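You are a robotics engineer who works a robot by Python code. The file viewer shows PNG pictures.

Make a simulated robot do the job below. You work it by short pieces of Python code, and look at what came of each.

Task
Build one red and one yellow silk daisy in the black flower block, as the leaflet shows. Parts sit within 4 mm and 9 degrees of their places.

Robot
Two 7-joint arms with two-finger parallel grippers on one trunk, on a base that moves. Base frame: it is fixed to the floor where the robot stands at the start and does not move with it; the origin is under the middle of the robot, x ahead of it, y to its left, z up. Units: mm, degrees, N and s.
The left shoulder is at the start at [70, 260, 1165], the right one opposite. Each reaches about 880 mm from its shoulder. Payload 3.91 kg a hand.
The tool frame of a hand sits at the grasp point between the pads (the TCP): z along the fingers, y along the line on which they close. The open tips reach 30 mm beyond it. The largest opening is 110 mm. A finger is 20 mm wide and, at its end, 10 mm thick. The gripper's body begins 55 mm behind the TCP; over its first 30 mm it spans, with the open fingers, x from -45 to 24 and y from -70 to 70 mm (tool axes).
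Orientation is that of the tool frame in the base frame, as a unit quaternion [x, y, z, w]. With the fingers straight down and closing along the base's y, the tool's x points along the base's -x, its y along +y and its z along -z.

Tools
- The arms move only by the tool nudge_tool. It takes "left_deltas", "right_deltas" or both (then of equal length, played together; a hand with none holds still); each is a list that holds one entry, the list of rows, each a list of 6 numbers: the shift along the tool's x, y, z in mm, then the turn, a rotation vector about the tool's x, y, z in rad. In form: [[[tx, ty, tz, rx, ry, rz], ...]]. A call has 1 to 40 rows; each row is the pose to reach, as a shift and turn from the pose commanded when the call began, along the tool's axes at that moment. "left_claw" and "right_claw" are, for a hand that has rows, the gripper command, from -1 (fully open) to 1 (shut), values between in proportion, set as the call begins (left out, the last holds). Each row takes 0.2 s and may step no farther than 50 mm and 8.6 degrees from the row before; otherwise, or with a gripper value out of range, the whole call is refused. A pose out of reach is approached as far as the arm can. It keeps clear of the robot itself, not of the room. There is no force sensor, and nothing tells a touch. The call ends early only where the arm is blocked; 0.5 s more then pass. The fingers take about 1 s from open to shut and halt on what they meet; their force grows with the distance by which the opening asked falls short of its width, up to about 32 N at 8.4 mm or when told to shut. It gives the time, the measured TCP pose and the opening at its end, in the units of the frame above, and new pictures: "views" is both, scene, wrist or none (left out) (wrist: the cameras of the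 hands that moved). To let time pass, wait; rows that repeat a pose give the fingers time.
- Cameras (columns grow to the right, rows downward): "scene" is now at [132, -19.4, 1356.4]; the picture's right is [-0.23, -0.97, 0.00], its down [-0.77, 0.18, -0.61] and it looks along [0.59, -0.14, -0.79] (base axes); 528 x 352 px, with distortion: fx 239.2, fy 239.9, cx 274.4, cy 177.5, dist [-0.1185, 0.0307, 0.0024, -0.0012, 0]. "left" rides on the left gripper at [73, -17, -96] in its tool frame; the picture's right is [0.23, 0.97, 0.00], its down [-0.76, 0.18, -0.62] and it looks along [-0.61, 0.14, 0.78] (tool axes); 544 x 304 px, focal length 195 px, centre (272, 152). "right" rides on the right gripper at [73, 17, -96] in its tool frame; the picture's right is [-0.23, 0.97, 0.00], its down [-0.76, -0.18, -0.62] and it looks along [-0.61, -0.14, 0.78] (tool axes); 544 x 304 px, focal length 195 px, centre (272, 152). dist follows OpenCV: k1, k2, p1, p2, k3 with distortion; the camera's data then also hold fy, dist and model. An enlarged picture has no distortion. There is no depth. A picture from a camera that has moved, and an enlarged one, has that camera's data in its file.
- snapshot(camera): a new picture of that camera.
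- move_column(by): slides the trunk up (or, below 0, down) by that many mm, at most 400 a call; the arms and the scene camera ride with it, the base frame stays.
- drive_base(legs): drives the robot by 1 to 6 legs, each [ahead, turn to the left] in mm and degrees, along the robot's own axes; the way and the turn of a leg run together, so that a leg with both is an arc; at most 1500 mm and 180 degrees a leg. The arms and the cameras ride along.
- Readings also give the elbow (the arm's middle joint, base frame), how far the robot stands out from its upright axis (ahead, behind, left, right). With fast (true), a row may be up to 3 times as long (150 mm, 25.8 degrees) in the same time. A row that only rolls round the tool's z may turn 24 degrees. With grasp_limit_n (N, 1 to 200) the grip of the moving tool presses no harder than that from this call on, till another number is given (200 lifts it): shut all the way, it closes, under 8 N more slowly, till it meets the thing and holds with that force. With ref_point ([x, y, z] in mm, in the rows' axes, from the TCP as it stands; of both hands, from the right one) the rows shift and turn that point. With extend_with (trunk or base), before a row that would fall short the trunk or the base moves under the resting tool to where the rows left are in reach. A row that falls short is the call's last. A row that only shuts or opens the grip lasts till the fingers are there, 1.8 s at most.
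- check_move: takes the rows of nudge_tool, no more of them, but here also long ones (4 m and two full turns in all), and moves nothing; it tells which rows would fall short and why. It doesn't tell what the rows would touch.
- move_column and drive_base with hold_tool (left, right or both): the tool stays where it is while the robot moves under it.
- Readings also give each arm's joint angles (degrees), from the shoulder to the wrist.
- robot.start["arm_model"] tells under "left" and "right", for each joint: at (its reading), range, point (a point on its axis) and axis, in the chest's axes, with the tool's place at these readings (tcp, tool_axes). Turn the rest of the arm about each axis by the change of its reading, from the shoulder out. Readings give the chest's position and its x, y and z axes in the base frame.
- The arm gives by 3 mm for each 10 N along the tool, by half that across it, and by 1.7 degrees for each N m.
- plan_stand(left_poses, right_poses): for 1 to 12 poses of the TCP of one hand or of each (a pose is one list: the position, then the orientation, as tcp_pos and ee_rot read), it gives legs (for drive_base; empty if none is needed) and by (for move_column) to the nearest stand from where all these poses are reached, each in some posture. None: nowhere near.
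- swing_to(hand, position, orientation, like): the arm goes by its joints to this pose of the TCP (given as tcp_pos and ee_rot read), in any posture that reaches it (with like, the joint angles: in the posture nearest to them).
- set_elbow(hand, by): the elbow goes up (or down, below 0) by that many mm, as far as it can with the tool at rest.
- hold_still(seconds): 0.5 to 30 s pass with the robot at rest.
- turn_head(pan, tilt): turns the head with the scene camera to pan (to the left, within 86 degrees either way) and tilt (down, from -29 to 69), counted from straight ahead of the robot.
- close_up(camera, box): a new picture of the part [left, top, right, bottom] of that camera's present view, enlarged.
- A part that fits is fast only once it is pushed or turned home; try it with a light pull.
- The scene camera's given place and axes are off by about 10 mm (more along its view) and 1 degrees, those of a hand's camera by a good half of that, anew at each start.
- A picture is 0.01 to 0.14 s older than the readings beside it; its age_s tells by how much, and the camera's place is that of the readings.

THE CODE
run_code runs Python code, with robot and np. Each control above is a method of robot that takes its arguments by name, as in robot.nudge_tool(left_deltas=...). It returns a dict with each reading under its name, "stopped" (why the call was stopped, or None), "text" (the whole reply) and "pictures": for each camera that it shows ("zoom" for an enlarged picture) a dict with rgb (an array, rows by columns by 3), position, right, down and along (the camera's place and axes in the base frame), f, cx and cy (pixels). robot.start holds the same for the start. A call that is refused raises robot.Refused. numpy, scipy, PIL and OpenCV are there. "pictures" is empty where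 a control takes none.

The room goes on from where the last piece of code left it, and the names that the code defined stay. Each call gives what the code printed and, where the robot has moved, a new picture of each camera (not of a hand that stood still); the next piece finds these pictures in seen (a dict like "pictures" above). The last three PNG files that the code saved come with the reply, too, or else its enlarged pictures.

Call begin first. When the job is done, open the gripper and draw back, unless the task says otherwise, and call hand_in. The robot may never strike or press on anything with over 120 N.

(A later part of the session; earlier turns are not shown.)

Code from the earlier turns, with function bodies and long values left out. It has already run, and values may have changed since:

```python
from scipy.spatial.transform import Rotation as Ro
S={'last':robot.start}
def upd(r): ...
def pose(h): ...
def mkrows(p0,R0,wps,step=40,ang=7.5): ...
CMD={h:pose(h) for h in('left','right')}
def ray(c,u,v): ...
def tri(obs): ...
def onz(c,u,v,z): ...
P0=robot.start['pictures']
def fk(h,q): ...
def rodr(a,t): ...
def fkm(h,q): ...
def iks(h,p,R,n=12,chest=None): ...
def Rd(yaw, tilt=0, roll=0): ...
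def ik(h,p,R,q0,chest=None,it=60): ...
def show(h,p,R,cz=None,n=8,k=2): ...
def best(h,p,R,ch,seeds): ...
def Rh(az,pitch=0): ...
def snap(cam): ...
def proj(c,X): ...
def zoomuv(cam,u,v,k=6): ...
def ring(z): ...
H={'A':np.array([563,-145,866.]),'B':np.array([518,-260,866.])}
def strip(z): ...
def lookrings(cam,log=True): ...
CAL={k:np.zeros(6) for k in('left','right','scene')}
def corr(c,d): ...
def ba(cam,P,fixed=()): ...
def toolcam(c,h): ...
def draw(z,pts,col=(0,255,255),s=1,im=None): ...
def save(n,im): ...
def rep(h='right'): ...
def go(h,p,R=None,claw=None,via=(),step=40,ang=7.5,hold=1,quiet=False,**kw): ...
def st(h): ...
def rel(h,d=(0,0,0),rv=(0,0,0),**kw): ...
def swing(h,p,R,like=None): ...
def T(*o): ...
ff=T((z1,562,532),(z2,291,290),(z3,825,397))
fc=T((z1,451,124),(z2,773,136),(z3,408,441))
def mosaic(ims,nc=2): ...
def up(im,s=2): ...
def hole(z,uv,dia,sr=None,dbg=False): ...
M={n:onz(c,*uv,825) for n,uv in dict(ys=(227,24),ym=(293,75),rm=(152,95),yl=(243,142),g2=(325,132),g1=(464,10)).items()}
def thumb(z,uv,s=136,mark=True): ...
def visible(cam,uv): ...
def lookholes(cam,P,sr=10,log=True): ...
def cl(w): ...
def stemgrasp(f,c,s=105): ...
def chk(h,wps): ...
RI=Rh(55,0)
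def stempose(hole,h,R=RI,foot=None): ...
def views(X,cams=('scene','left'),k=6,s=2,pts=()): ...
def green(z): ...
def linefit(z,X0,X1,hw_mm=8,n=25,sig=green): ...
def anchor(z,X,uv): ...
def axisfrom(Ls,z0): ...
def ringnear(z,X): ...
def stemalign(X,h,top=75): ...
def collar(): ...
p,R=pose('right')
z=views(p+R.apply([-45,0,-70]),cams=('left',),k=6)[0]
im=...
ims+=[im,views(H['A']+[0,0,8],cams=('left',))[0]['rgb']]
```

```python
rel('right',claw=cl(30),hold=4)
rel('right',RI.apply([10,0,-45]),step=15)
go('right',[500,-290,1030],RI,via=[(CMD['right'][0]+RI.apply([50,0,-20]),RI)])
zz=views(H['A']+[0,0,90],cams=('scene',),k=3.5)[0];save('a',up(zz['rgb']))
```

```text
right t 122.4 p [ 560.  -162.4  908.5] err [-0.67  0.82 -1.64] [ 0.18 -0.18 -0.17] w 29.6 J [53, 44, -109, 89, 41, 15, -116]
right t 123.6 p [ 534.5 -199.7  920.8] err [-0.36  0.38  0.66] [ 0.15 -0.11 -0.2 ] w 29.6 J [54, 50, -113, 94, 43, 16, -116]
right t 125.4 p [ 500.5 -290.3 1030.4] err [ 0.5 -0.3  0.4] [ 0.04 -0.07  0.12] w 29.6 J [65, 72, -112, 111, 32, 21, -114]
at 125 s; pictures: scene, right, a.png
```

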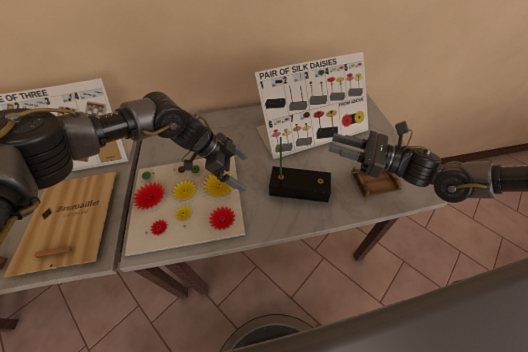

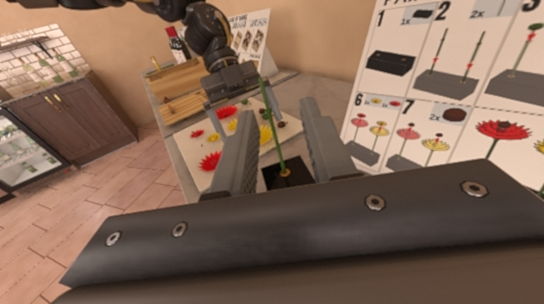

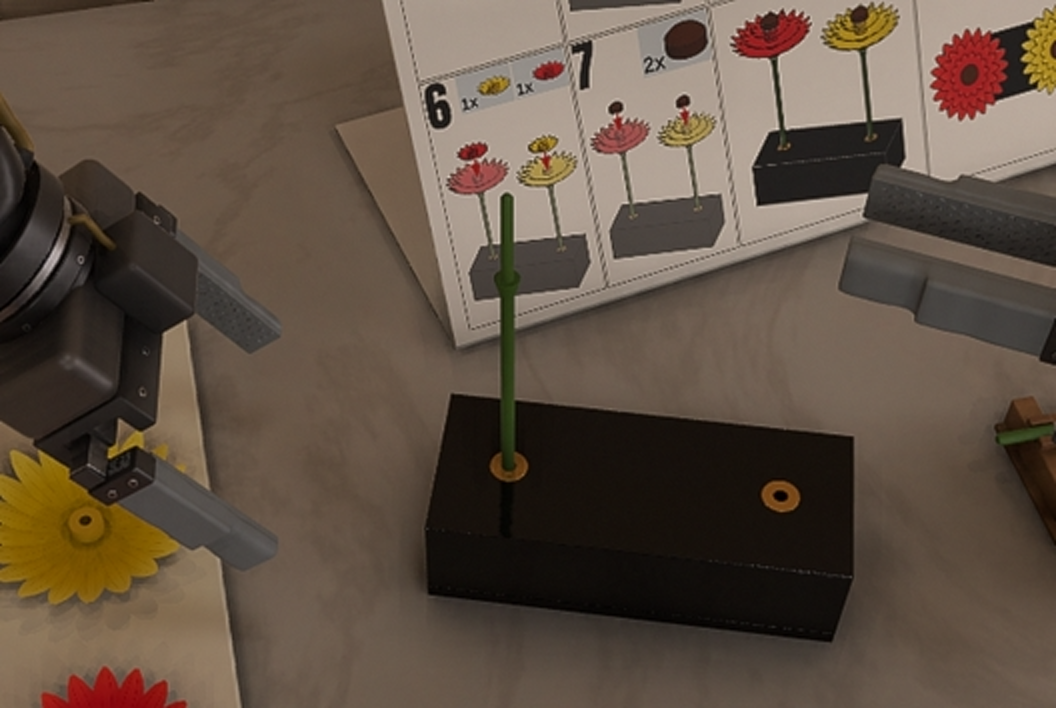

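```python
go('right',[490,-380,1030],Rd(225))
G,yaw=stemgrasp(ff[0],fc[0],107);G[0]-=0.5
go('right',G+[0,0,110],Rd(yaw),via=[([500,-430,1010],Rd(150))])
go('right',G+[0,0,35],Rd(yaw),step=20,hold=2)
z=corr(zoomuv('right',272,110,k=2),CAL['right'])
save('a',draw(z,[G-[0,0,18],ff[0],fc[0]],s=2))
```

```text
right t 128.7 p [ 490.3 -380.3 1030.6] err [ 0.3 -0.3  0.6] [ 0.15 -0.06  0.03] w 29.6 J [113, 50, -120, 108, -74, 10, -79]
right t 133.4 p [ 549.9 -497.3  953. ] err [ 0.65 -0.53  0.2 ] [ 0.24 -0.08 -0.04] w 29.6 J [98, 52, -118, 76, -71, 10, 27]
right t 134.9 p [ 549.8 -495.6  878.8] err [0.55 1.17 1.  ] [ 0.08 -0.08 -0.04] w 29.6 J [88, 49, -118, 70, -62, 9, 26]
at 135 s; pictures: scene, right, a.png
```

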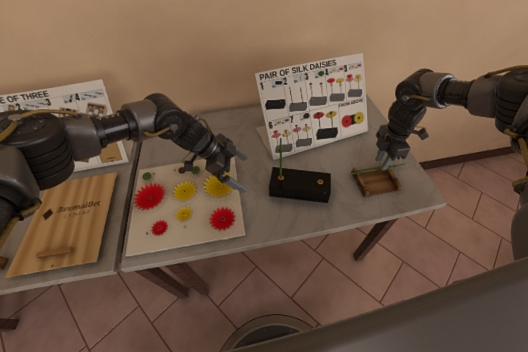

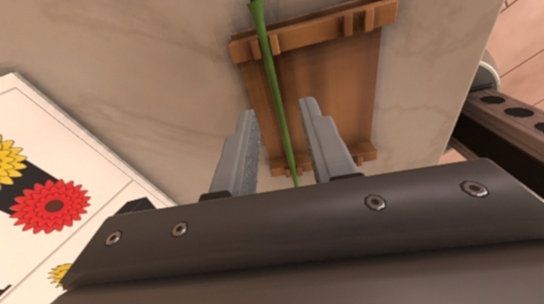

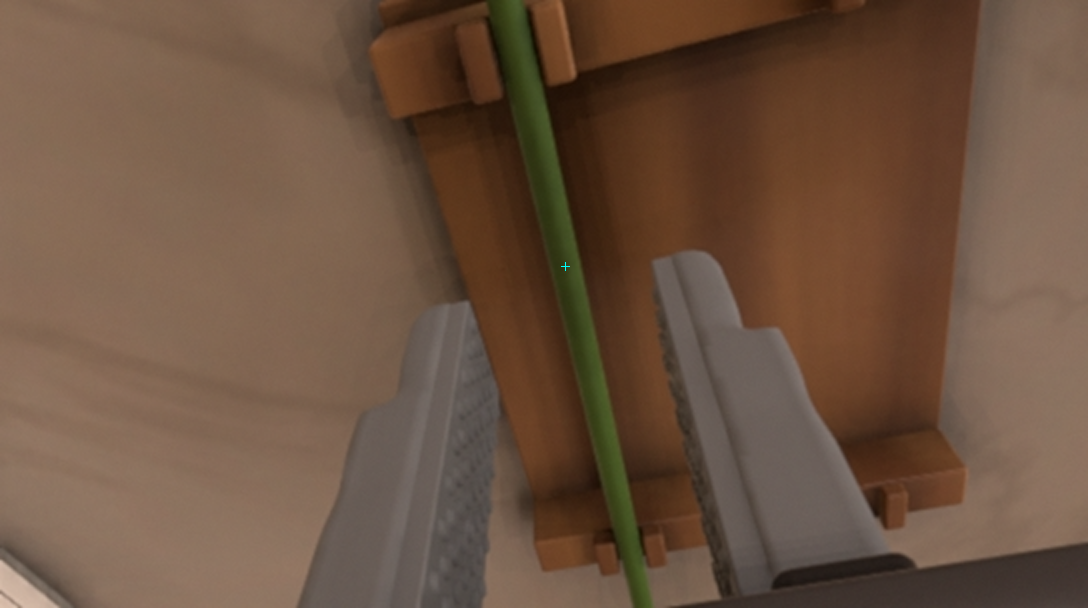

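```python
go('right',G,Rd(yaw),step=15)
rel('right',claw=1,hold=5)
assert 3.5<S['last']['right_grip_width']<6.5
rel('right',[0,0,40],step=12)
go('right',[490,-440,1020],Rd(150),via=[(G+[0,0,120],Rd(yaw))])
go('right',[480,-390,1030],Rd(225))
go('left',[525,-45,915],Rd(-92,35))
FOOT=np.array([-107,0,18.])
go('right',[505,-300,1040],RI)
go('right',stempose(H['B'],20),RI,step=25,hold=2)
off,sl=stemalign(H['B'],20)
```

```text
right t 135.8 p [ 550.1 -496.6  842.4] err [ 0.85  0.17 -0.4 ] [ 0.24  0.08 -0.04] w 29.6 J [84, 47, -118, 66, -58, 9, 24]
right t 137.5 p [ 549.8 -496.   843.7] err [0.55 0.77 0.9 ] [ 0.24  0.08 -0.04] w 4.5 J [84, 47, -118, 66, -58, 9, 24]
right t 138.9 p [ 550.  -495.5  883.9] err [0.75 1.27 1.1 ] [ 0.24  0.08 -0.04] w 4.5 J [89, 49, -117, 71, -63, 8, 25]
right t 141.6 p [ 490.3 -440.2 1021.8] err [ 0.3 -0.2  1.8] [-0.25 -0.05 -0.13] w 4.5 J [112, 56, -121, 102, -76, 9, -16]
right t 144.3 p [ 481.3 -390.2 1029.8] err [ 1.3 -0.2 -0.2] [-0.   -0.    0.03] w 4.5 J [115, 52, -123, 110, -72, 10, -80]
left t 145.3 p [524.3 -45.2 916.7] err [-0.7 -0.2  1.7] [ 0.18 -0.07 -0.1 ] w 110.1 J [81, 13, -103, 86, -42, 4, 70]
right t 148.3 p [ 504.8 -300.1 1040.4] err [-0.2 -0.1  0.4] [ 0.15 -0.11  0.16] w 4.5 J [71, 71, -118, 110, 35, 22, -112]
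right t 149.4 p [ 515.9 -280.4  980.9] err [ 1.38 -0.79 -0.09] [0.18 0.   0.12] w 4.5 J [62, 63, -117, 101, 42, 22, -113]
shift [-9.08 -0.76 -5.64] w 4.769263424191052 30
shift [ 2.6   0.52 -1.35] w 4.661756574564355 18
offset [1.33 1.76] tilt deg [-0.06  0.14]
at 149 s; pictures: scene, right, left, a.png
```

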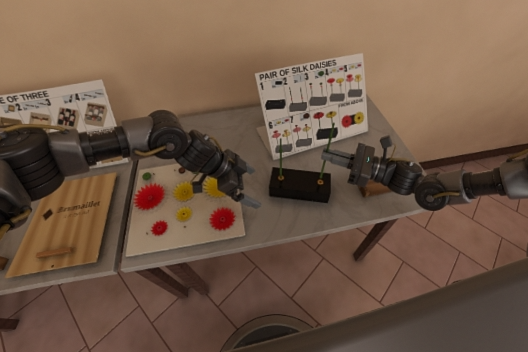

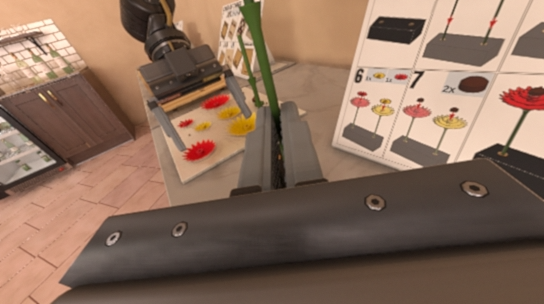

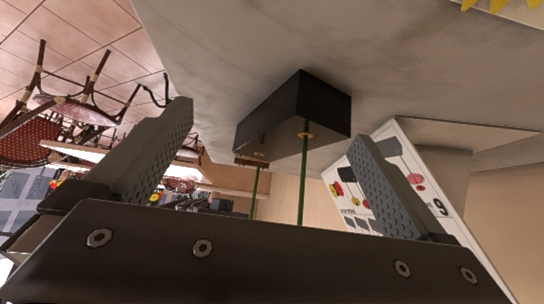

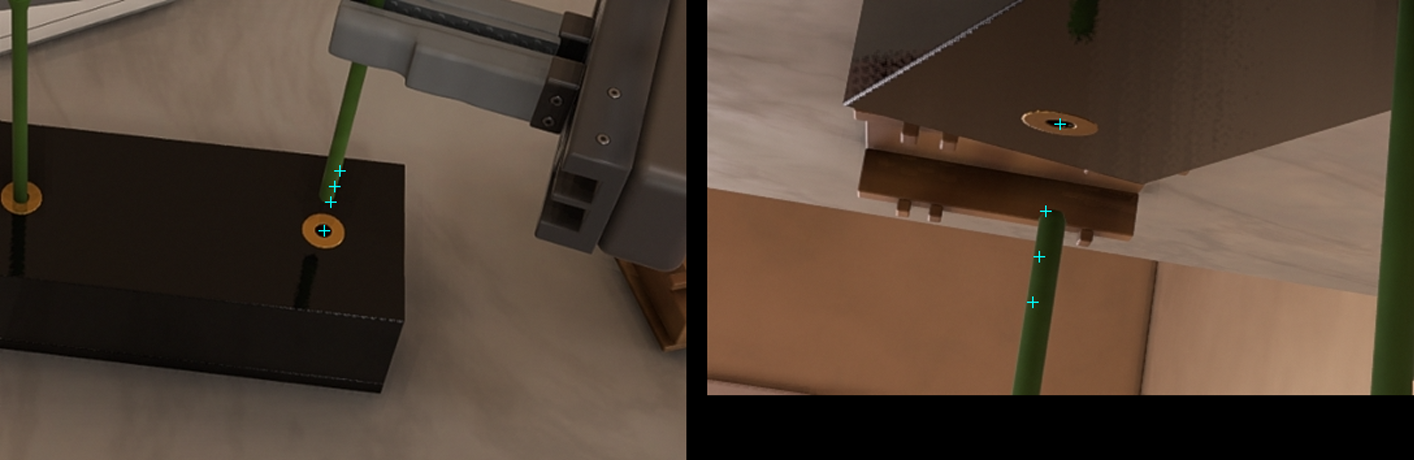

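```python
rel('right',[-off[0],-off[1],-16.5],step=6,hold=2)
off,sl=stemalign(H['B'],3.5)
for i in range(3):
    if np.linalg.norm(off)<0.6:break
    rel('right',[-off[0]*.8,-off[1]*.8,0],hold=2);off,sl=stemalign(H['B'],3.5)
```

```text
right t 150.5 p [ 514.7 -281.5  964.4] err [ 1.51 -0.13 -0.09] [ 0.11 -0.03  0.2 ] w 4.5 J [60, 62, -117, 99, 43, 23, -113]
shift [-9.18 -1.02 -5.6 ] w 5.168485099173816 40
shift [ 2.48  0.49 -1.26] w 4.599245452717696 23
offset [-0.16 -0.17] tilt deg [-0.04  0.5 ]
at 151 s; pictures: scene, right, a.png
```

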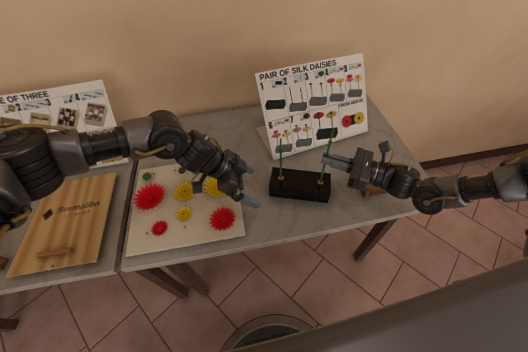

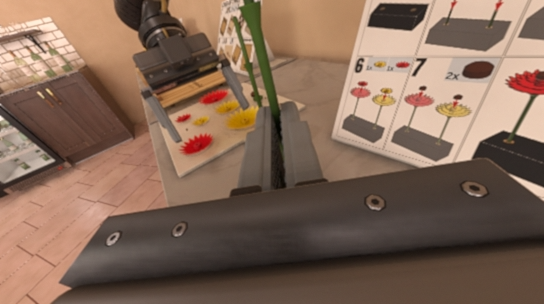

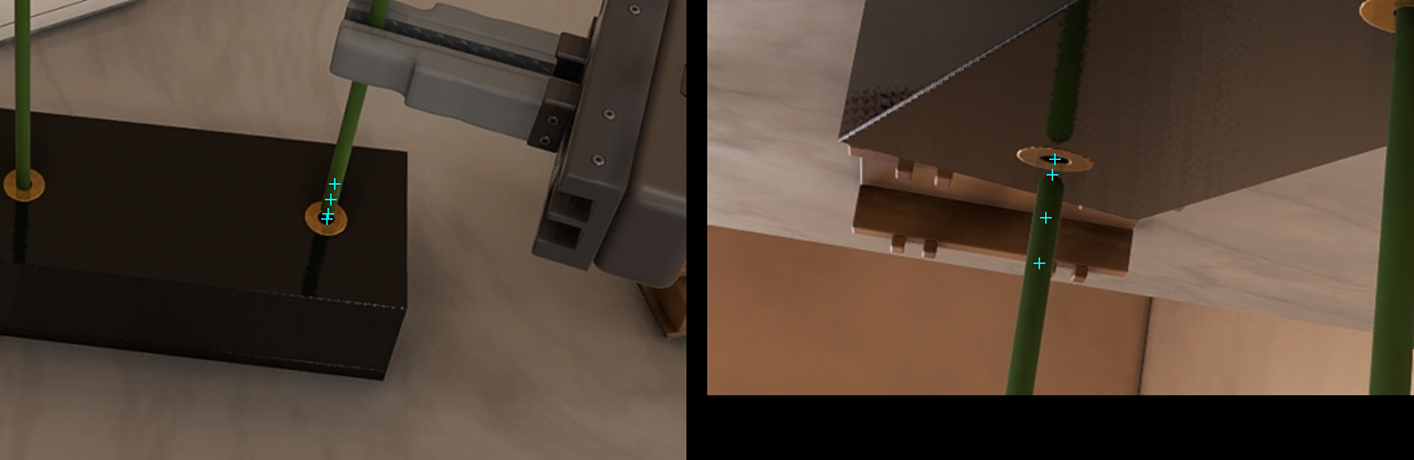

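```python
ims=[]
for dz in (-8,-8,-10,-10,-8,-4,-2,-2,-2,-2,-2):
    rel('right',[0,0,dz],step=3,hold=2);im,w=collar();print(w)
    if pose('right')[0][2]-CMD['right'][0][2]>3.0:break
ims=[im,views(H['B']+[0,0,8],cams=('left',))[0]['rgb']]
save('a',mosaic(ims))
```

```text
right t 151.6 p [ 513.7 -280.9  956.5] err [0.51 0.47 0.01] [0.07 0.04 0.16] w 4.5 J [59, 61, -117, 98, 44, 24, -113]
[92, 147, 136, 121, 92]
right t 152.7 p [ 514.1 -280.6  948.2] err [ 0.91  0.77 -0.29] [ 0.11 -0.03  0.2 ] w 4.5 J [58, 60, -116, 96, 45, 24, -112]
[121, 151, 136, 122, 92]
right t 154.0 p [ 514.3 -280.8  938.8] err [1.11 0.57 0.31] [ 0.11 -0.03  0.2 ] w 4.5 J [56, 60, -116, 94, 46, 25, -112]
[121, 150, 135, 123, 116]
right t 155.3 p [ 513.9 -280.2  928.5] err [0.71 1.17 0.01] [0.   0.   0.31] w 4.5 J [56, 58, -118, 92, 48, 25, -111]
[120, 150, 134, 121, 96]
right t 157.1 p [ 513.2 -281.8  920.7] err [ 0.01 -0.43  0.21] [ 0.11 -0.22  0.12] w 4.5 J [54, 57, -117, 91, 49, 26, -111]
[121, 148, 136, 148, 96]
right t 158.0 p [ 514.  -281.6  917.1] err [ 0.81 -0.23  0.61] [ 0.33 -0.1   0.2 ] w 4.5 J [54, 57, -117, 90, 49, 26, -111]
[122, 150, 157, 138, 95]
right t 158.7 p [ 513.9 -280.5  914.2] err [ 0.71  0.87 -0.29] [ 0.07 -0.14  0.23] w 4.5 J [53, 57, -117, 89, 50, 26, -111]
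[123, 164, 161, 134, 96]
right t 159.4 p [ 513.  -282.3  912.6] err [-0.19 -0.93  0.11] [ 0.26 -0.32 -0.02] w 4.5 J [53, 56, -116, 89, 50, 26, -111]
[122, 168, 158, 129, 96]
right t 160.1 p [ 512.9 -282.2  912.6] err [-0.29 -0.83  2.11] [ 0.15 -0.29 -0.06] w 4.5 J [53, 56, -116, 89, 50, 26, -111]
[120, 169, 158, 130, 97]
right t 160.8 p [ 512.8 -282.3  912.5] err [-0.39 -0.93  4.01] [ 0.26 -0.5  -0.09] w 4.5 J [53, 56, -116, 88, 50, 27, -111]
[122, 167, 158, 129, 95]
at 161 s; pictures: scene, right, a.png
```

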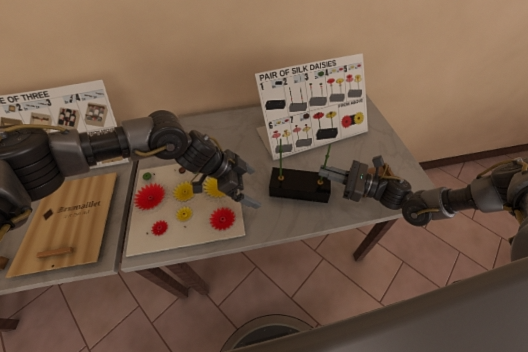

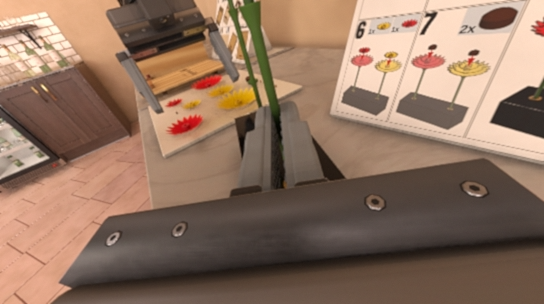

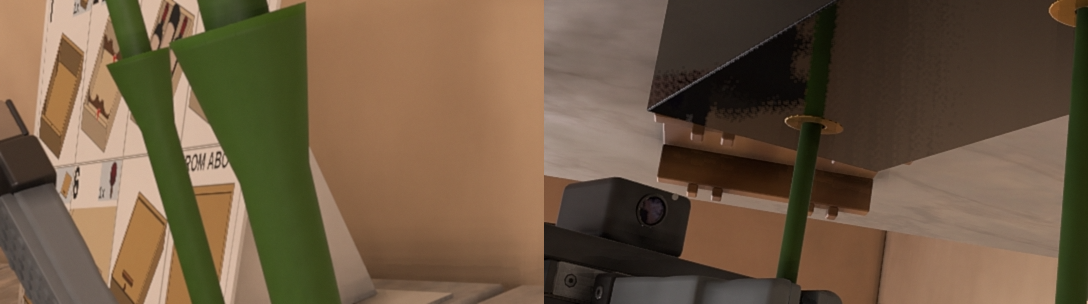

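```python
rel('right',[0,0,3.5],step=3,hold=2)
rel('right',claw=cl(30),hold=4)
rel('right',RI.apply([10,0,-45]),step=15)
go('right',[440,-390,1030],RI,via=[(CMD['right'][0]+RI.apply([50,0,-20]),RI)])
go('left',[520,150,1050],Rd(-60,0),via=[([520,60,960],Rd(-85,25))])
pts={'A_hi':[570,-149.5,1085],'B_hi':[525,-265,1085],'B_lo':[525,-265,1005],'g1':[713,297,838],'g1h':[713,297,900],'rl':[619,277,838],'rm':[488,51,838],'b2':[695,45,838],'rs':[501,241,838]}
def evalstand(bx,by,hd,cz):
    Rb=Ro.from_euler('z',hd,degrees=True);ms=[]
    for n,p in pts.items():
        q=Rb.inv().apply(np.array(p)-[bx,by,cz]);ms.append(best('left',q,Rd(-60),[0,0,0],[[100,14,-116,77,-69,15,64]]))
    return np.round(ms).astype(int)
for bx,by,hd in [(0,0,-30),(0,0,-35),(60,-40,-30),(60,-100,-25),(60,-200,-15),(80,-260,-10),(90,-320,0),(80,-150,-20)]:
    for cz in (1200,1280):print(bx,by,hd,cz,evalstand(bx,by,hd,cz))
def qq(p,R):return list(map(float,p))+list(map(float,R.as_quat()))
print(robot.plan_stand(left_poses=[qq(p,Rd(-80)) for p in pts.values()])['text'])
```

```text
right t 161.7 p [ 512.9 -282.1  912.6] err [-0.29 -0.73  0.61] [ 0.12 -0.4  -0.02] w 4.5 J [53, 56, -116, 89, 50, 26, -111]
right t 163.3 p [ 511.7 -281.   912.2] err [-1.49  0.37  0.21] [-0.11  0.03  0.2 ] w 29.5 J [53, 57, -117, 89, 49, 26, -111]
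right t 164.7 p [ 488.2 -319.   922.8] err [ 0.82 -0.77  0.81] [0.   0.   0.09] w 29.5 J [52, 62, -117, 92, 50, 30, -111]
right t 166.3 p [ 437.6 -388.7 1032. ] err [-2.4  1.3  2. ] [-0.11  0.03  0.2 ] w 29.5 J [63, 84, -116, 108, 38, 37, -111]
left t 168.5 p [ 521.1  149.1 1048.5] err [ 1.1 -0.9 -1.5] [ 0.1  -0.06 -0.  ] w 110.1 J [109, 19, -113, 102, -70, 14, 112]
0 0 -30 1200 [18 18 13 16 11 15 18 19 13]
0 0 -30 1280 [19 13 18 23 18 24 20 21 23]
0 0 -35 1200 [18 19 19 15  8 13 14 18 12]
0 0 -35 1280 [19 19 18 24 17 26 20 22 23]
60 -40 -30 1200 [20 20 21 14  7 13  5 18  6]
60 -40 -30 1280 [20 21 15 24 17 26 16 22 17]
60 -100 -25 1200 [20 22 20 15  9 13  5 18 13]
60 -100 -25 1280 [20 20 21 24 17 25 17 22 23]
60 -200 -15 1200 [19 22 22 16 12 15 12 18 13]
60 -200 -15 1280 [20 22 21 25 18 24 20 21 27]
80 -260 -10 1200 [19 23 23 16 12 16 13 18 13]
80 -260 -10 1280 [20 23 22 22 18 24 20 21 27]
90 -320 0 1200 [20 23 23 -1 -1 17 17 19 15]
90 -320 0 1280 [20 23 22 -1 -1 22 21 21 24]
80 -150 -20 1200 [20 22 22 16 10 13  4 18 16]
80 -150 -20 1280 [21 22 21 24 17 27 16 22 26]
legs: [[0.0, -45.0], [106.1, 0.0], [0.0, 30.0]]
by: -100.0
at 168 s; pictures: scene, right, left
```

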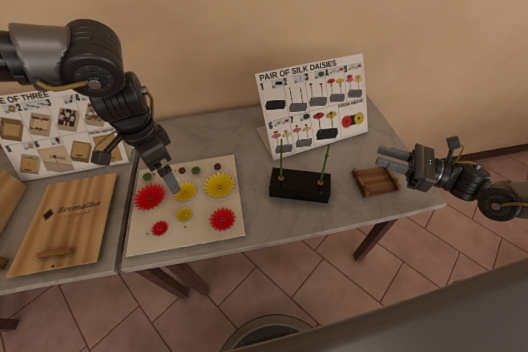

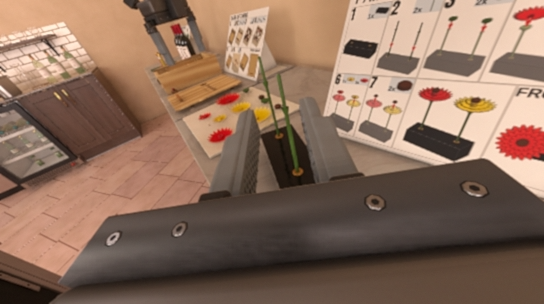

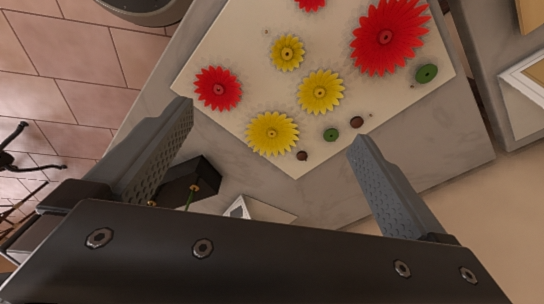

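```python
go('left',[450,300,1120],Rd(-60,0))
r=upd(robot.turn_head(pan=-75,tilt=40));print(r['text'])
```

```text
left t 170.2 p [ 446.8  301.7 1120.6] err [-3.2  1.7  0.6] [-0.06 -0.1  -0.1 ] w 110.1 J [128, 42, -122, 123, -72, 20, 106]
time_s: 171.9
left_tcp_pos: [446.9, 301.4, 1120.6]
left_ee_rot: [0.501, 0.866, 0.0, 0.001]
left_grip_width: 110.1
left_joint angles: [127.9, 42.3, -121.5, 122.8, -71.5, 20.3, 106.1]
left_elbow: [313.0, 492.7, 1439.3]
right_tcp_pos: [437.4, -388.6, 1031.8]
right_ee_rot: [0.627, 0.328, 0.626, -0.326]
right_grip_width: 29.5
right_joint angles: [65.2, 84.1, -118.1, 107.9, 38.0, 36.6, -111.0]
right_elbow: [122.1, -635.2, 1231.5]
trunk travel left (down, up): [-782.0, 158.0]
robot x, y, heading: [-2.8, 1.1, 0.2]
stands out: [514.0, 284.0, 573.0, 701.0]
chest position: [0.3, -0.5, 1271.5]
chest axes: [[1.0, 0.0, -0.0001], [0.0, 1.0, 0.0001], [0.0001, -0.0001, 1.0]]
head pan, tilt: [-74.9, 40.0]
at 172 s; pictures: scene, right, left
```

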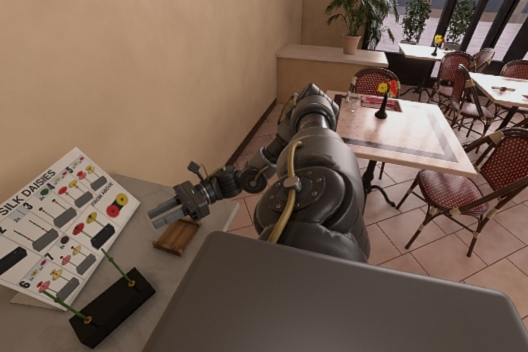

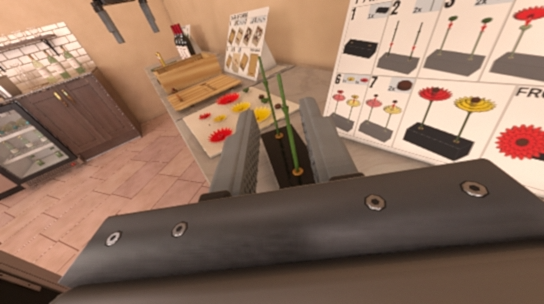

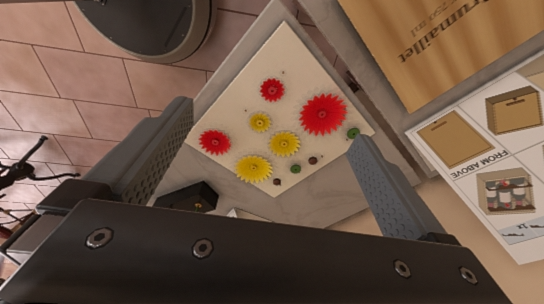

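```python
r=upd(robot.drive_base(legs=[[0,-35]]));print(r['text'])
r=upd(robot.turn_head(pan=22,tilt=45));print(r['text'])
CMD={h:pose(h) for h in('left','right')}
```

```text
time_s: 174.7
left_tcp_pos: [539.2, -16.5, 1120.5]
left_ee_rot: [0.742, 0.67, 0.001, 0.001]
left_grip_width: 110.1
left_joint angles: [127.9, 42.3, -121.5, 122.8, -71.6, 20.3, 106.1]
left_elbow: [544.6, 215.2, 1439.7]
right_tcp_pos: [128.3, -571.7, 1031.1]
right_ee_rot: [0.698, 0.119, 0.696, -0.118]
right_grip_width: 29.5
right_joint angles: [65.0, 84.1, -117.9, 107.8, 38.1, 36.7, -110.9]
right_elbow: [-268.9, -587.8, 1227.9]
trunk travel left (down, up): [-781.0, 159.0]
robot x, y, heading: [-1.3, 0.3, -35.6]
stands out: [514.0, 284.0, 574.0, 701.0]
chest position: [0.8, -0.4, 1271.5]
chest axes: [[0.8119, -0.5838, -0.0002], [0.5838, 0.8119, -0.0002], [0.0002, 0.0, 1.0]]
head pan, tilt: [-74.9, 40.0]
time_s: 176.8
left_tcp_pos: [539.0, -16.8, 1120.6]
left_ee_rot: [0.742, 0.67, 0.001, 0.001]
left_grip_width: 110.1
left_joint angles: [127.9, 42.2, -121.4, 122.8, -71.6, 20.3, 106.1]
left_elbow: [544.6, 215.2, 1439.7]
right_tcp_pos: [128.1, -571.9, 1030.9]
right_ee_rot: [0.697, 0.119, 0.697, -0.119]
right_grip_width: 29.5
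right_joint angles: [65.0, 84.1, -117.9, 107.8, 38.1, 36.7, -110.9]
right_elbow: [-268.9, -587.8, 1227.9]
trunk travel left (down, up): [-781.0, 159.0]
robot x, y, heading: [-1.3, 0.3, -35.6]
stands out: [514.0, 284.0, 573.0, 701.0]
chest position: [0.6, -0.7, 1271.5]
chest axes: [[0.8119, -0.5838, -0.0001], [0.5838, 0.8119, 0.0001], [0.0, -0.0002, 1.0]]
head pan, tilt: [22.0, 45.0]
at 177 s; pictures: scene, right, left
```

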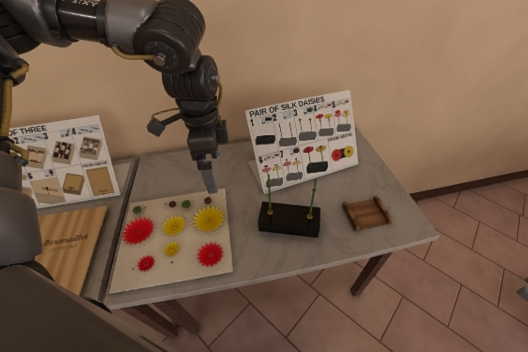

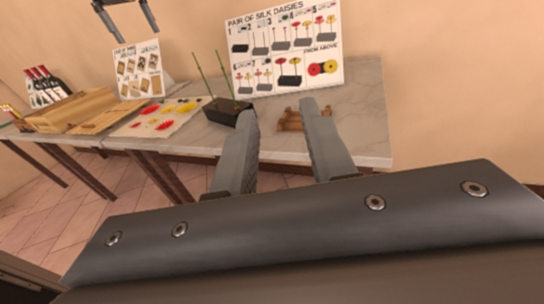

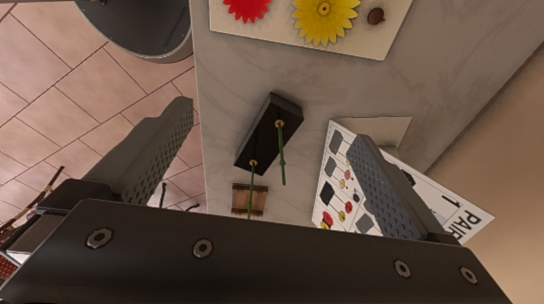

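```python
_ik=ik
def ik(h,p,R,q0,chest=None,it=60):
    C=Ro.from_matrix(np.array(S['last']['chest axes']).T);ch=np.array(S['last']['chest position']) if chest is None else np.array(chest)
    ok,q,m,el=_ik(h,C.inv().apply(np.array(p)-ch),C.inv()*R,q0,[0,0,0],it)
    return ok,q,m,C.apply(el)+ch
CT={}
for h,sg in(('right',1),('left',-1)):
    rr=np.array([-0.2258*sg,0.9742,0]);al=np.array([-0.6078,-0.1409*sg,0.7815]);al/=np.linalg.norm(al)
    CT[h]=corr(dict(position=np.array([72.6,17*sg,-96.2]),right=rr,along=al,down=np.cross(al,rr)),CAL[h]);print(h,CT[h]['position'])
def obspose(X,az,dist,camz,tilt=58):
    R=Rd(az,tilt);c=np.array([X[0]-dist*np.cos(np.radians(az)),X[1]-dist*np.sin(np.radians(az)),camz])
    return c-R.apply(CT['right']['position']),R
for n in 'AB':
    for az in (0,20,45,75,90,105):
        p,R=obspose(H[n],az,230,990);print(n,az,p,show('right',p,R,None,6,1))
```

```text
right [ 65.13  10.2  -91.21]
left [ 69.45 -21.07 -83.68]
A 0 [ 451.91 -159.72  996.9 ] [(27, [51, 4, -80, 113, -23, -79, 82], [148, -424, 1036])]
A 20 [ 462.52 -199.51  996.9 ] [(34, [47, 11, -62, 110, -44, -50, 74], [109, -456, 1023])]
A 45 [ 493.72 -240.27  996.9 ] [(39, [62, 16, -70, 92, -44, -8, 64], [130, -510, 1105])]
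A 75 [ 549.32 -266.27  996.9 ] [(21, [82, -2, -102, 43, -39, 53, 45], [233, -435, 1214])]
A 90 [ 580.24 -267.66  996.9 ] []
A 105 [ 610.47 -260.99  996.9 ] []
B 0 [ 406.71 -275.06  996.9 ] [(21, [37, 17, -54, 123, -46, -70, 81], [48, -463, 989])]
B 20 [ 417.32 -314.85  996.9 ] [(28, [47, 28, -57, 116, -46, -37, 76], [28, -534, 1048])]
B 45 [ 448.52 -355.61  996.9 ] [(39, [63, 30, -69, 93, -45, 4, 59], [59, -567, 1125])]
B 75 [ 504.12 -381.61  996.9 ] [(30, [84, 7, -107, 41, -43, 63, 36], [201, -487, 1223])]
B 90 [ 535.04 -383.    996.9 ] []
B 105 [ 565.27 -376.33  996.9 ] []
at 177 s; pictures: none, as the robot has not moved
```

```python
def campose(c,az,tilt=58):
    R=Rd(az,tilt);return np.array(c,float)-R.apply(CT['right']['position']),R
for c,az in [((260,-120,840),25),((280,-180,840),35),((300,-200,850),45),((590,-440,990),60),((600,-420,990),50),((530,-500,990),60),((320,-170,990),5),((300,-200,990),5),((290,-290,990),5)]:
    p,R=campose(c,az);print(c,az,p,show('right',p,R,None,8,2))
```

```text
(260, -120, 840) 25 [365.69 -81.97 846.9 ] [(34, [22, 11, -81, 107, 4, -47, 27], [2, -371, 924]), (30, [10, 7, -64, 107, -5, -47, 15], [-43, -310, 900])]
(280, -180, 840) 35 [ 377.48 -124.19  846.9 ] [(36, [21, 13, -63, 104, -26, -37, 33], [-7, -386, 927]), (27, [8, 4, -41, 103, -41, -41, 21], [-35, -300, 900])]
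(300, -200, 850) 45 [ 386.31 -128.11  856.9 ] [(37, [30, 14, -65, 101, -36, -27, 40], [30, -419, 954]), (31, [20, 8, -48, 100, -49, -32, 31], [10, -361, 923])]
(590, -440, 990) 60 [ 654.76 -348.22  996.9 ] []
(600, -420, 990) 50 [ 679.72 -340.86  996.9 ] []
(530, -500, 990) 60 [ 594.76 -408.22  996.9 ] []
(320, -170, 990) 5 [ 432.33 -170.41  996.9 ] [(26, [46, 8, -73, 118, -30, -75, 79], [119, -434, 1016])]
(300, -200, 990) 5 [ 412.33 -200.41  996.9 ] [(22, [48, 13, -72, 122, -40, -73, 91], [106, -464, 1028]), (22, [38, 11, -62, 122, -36, -74, 74], [77, -429, 982])]
(290, -290, 990) 5 [ 402.33 -290.41  996.9 ] [(21, [32, 16, -41, 123, -58, -63, 78], [32, -444, 969]), (21, [41, 22, -56, 123, -47, -61, 84], [38, -497, 1013])]
at 177 s; pictures: none, as the robot has not moved
```

```python
print(show('right',[260,-330,1000],Rd(15,58),None,8,3))
swing('right',[260,-330,1000],Rd(15,58),like=[30,35,-60,125,-30,-50,60])
```

```text
[(2, [52, 54, -83, 142, -18, -46, 75], [-100, -602, 1123]), (1, [34, 49, -54, 143, -41, -45, 81], [-115, -567, 1060])]
right t 180.8 p [ 260.2 -329.6 1000.1] err [0.2 0.4 0.1] [-0.24 -0.17 -0.3 ] w 29.5 J [47, 53, -75, 143, -24, -46, 76]
at 181 s; pictures: scene, right
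```

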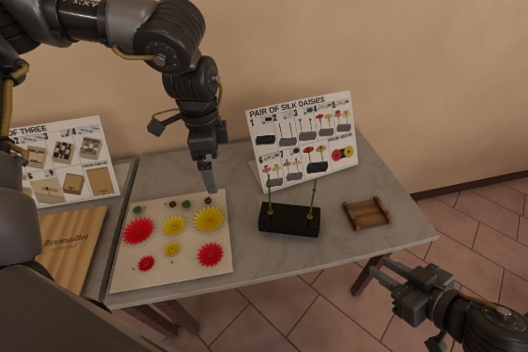

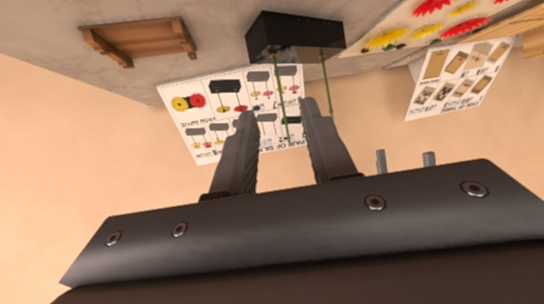

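```python
p,R=campose((262,-120,850),32);print(p)
go('right',p,R,claw=-1,via=[([340,-200,950],Rd(25,58))],hold=2)
def rz(X,k=6,cam='right'):
    c=corr(snap(cam),CAL[cam]);return corr(zoomuv(cam,*proj(c,X),k=k),CAL[cam])
def flip(im):return np.ascontiguousarray(im[::-1,::-1])
Z={n:rz(M[n]) for n in('rm','yl','ys','g2')}
save('a',np.vstack([flip(up(Z[n]['rgb'])) for n in('rm','yl')]))
save('b',np.vstack([flip(up(Z[n]['rgb'])) for n in('ys','g2')]))
```

```text
[362.27 -69.37 856.9 ]
right t 183.5 p [361.6 -68.7 858.5] err [-0.67  0.67  1.6 ] [-0.04  0.27  0.01] w 110.0 J [29, 11, -84, 108, -5, -45, 37]
at 183 s; pictures: scene, right, a.png, b.png
```

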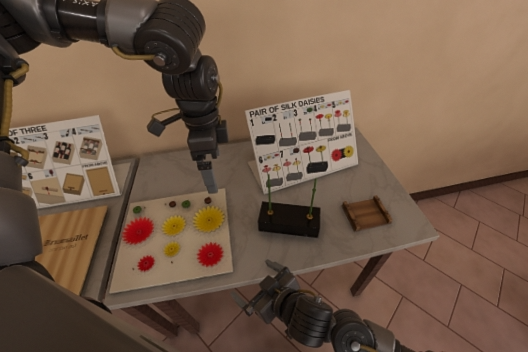

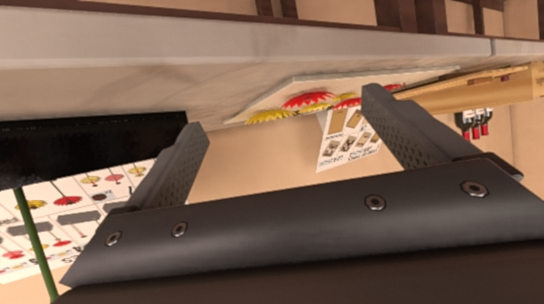

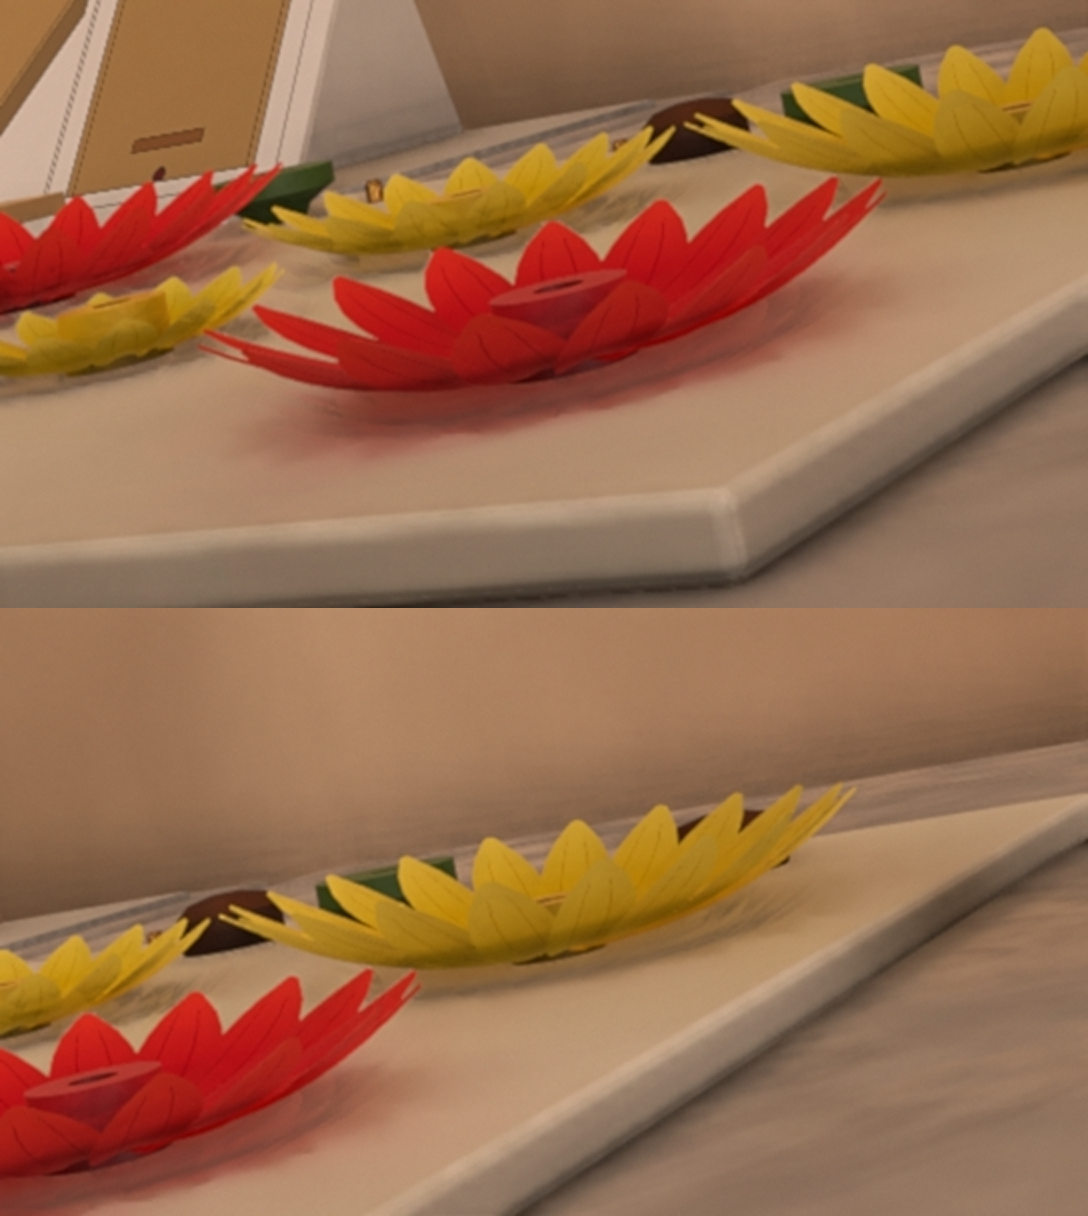

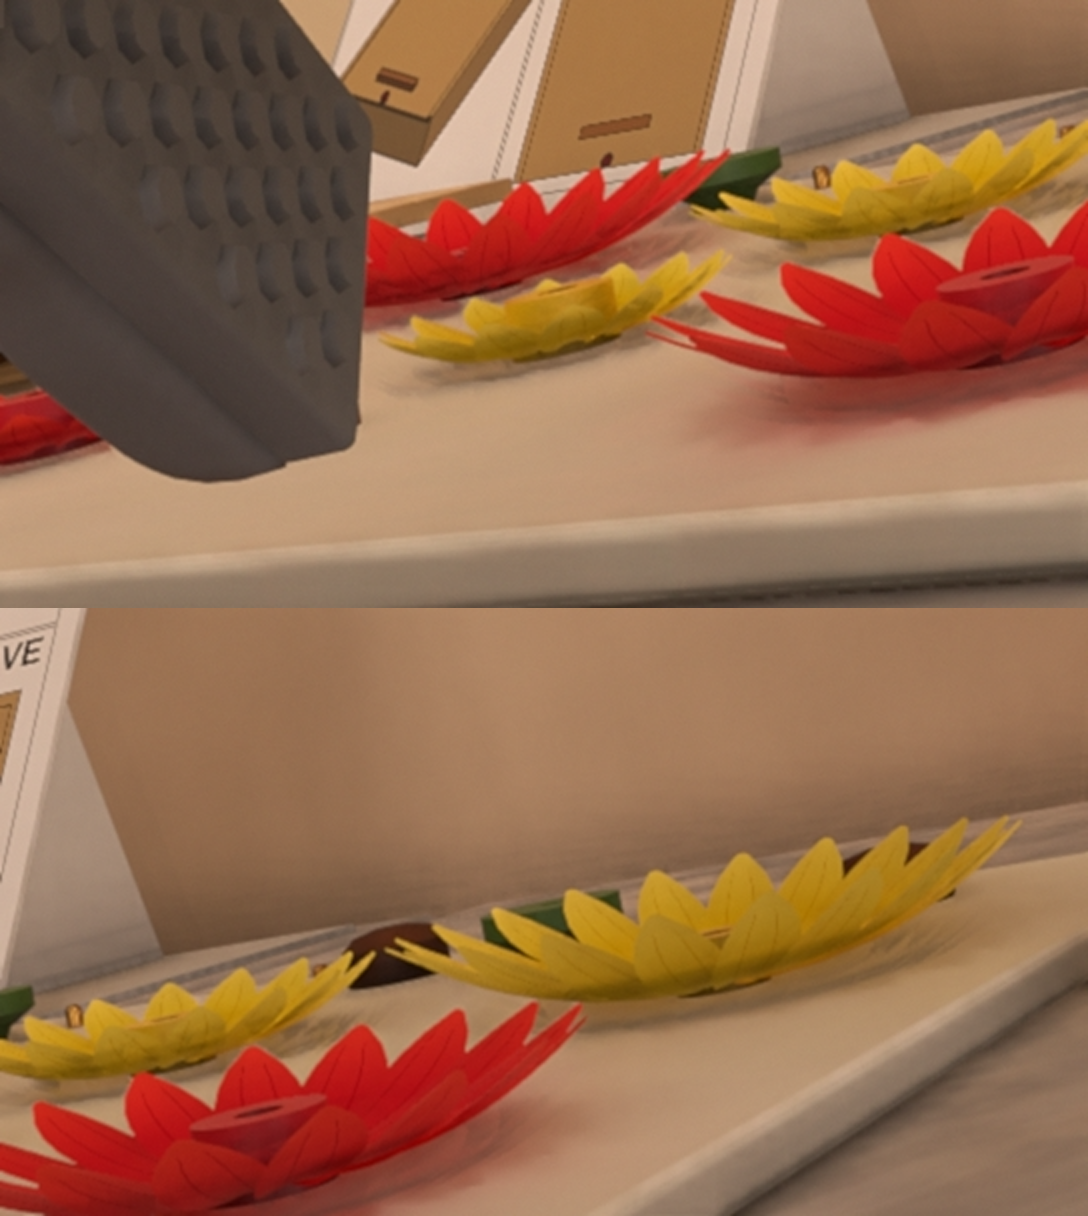

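```python
print('other leaflet',onz(P0['scene'],114,142,800),onz(P0['scene'],75,50,1040))
p,R=campose((350,-340,1000),35)
go('right',p,R,via=[([345,-180,960],Rd(32,58))],hold=2)
go('left',[640,110,950],Rd(-130),via=[([590,80,1080],Rd(-110))],hold=2)
L1=corr(zoomuv('left',272,100,k=1.6),CAL['left'])
g1_=lookholes('left',M,sr=5,log=False)
go('left',[680,170,930],Rd(-190),hold=2)
L2=corr(zoomuv('left',272,100,k=1.2),CAL['left'])
g2_=lookholes('left',M,sr=5,log=False)
for n in g1_:
    if n in g2_:print(n,tri([(corr(g[n][0],CAL['left']),*g[n][1]) for g in(g1_,g2_)]),M[n])
save('a',up(L1['rgb']));save('b',up(L2['rgb']))
ZA=rz([570,-149.5,1000]);ZB=rz([525,-265,1000]);save('c',np.vstack([flip(up(z['rgb'])) for z in(ZA,ZB)]))
```

```text
other leaflet [834.84 395.3  800.  ] [1062.61  458.57 1040.  ]
right t 185.9 p [ 447.4 -283.1 1005.8] err [-0.08  1.09 -1.1 ] [ 0.09  0.01 -0.37] w 110.0 J [61, 27, -72, 107, -40, -18, 74]
left t 188.0 p [639.5 110.9 949.5] err [-0.5  0.9 -0.5] [0.   0.   0.05] w 110.1 J [106, 61, -127, 105, -66, 2, 38]
['ys', 'ym', 'rm', 'yl', 'g2']
left t 190.2 p [680.9 170.6 929.9] err [ 0.9  0.6 -0.1] [-0.09  0.24  0.02] w 110.1 J [102, 66, -126, 94, -65, 4, -37]
['ys', 'ym', 'rm', 'g2', 'rs']
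ys (array([534.69, 166.89, 816.72]), [0.43, 0.43]) [532.25 166.7  815.25]
ym (array([617.49, 162.93, 816.69]), [0.4, 0.4]) [615.59 162.21 815.02]
rm (array([491.39,  52.63, 817.76]), [0.37, 0.37]) [487.7   51.09 815.47]
g2 (array([699.97, 124.96, 819.42]), [0.39, 0.39]) [698.59 124.17 818.37]
at 190 s; pictures: scene, right, left, a.png, b.png, c.png
```

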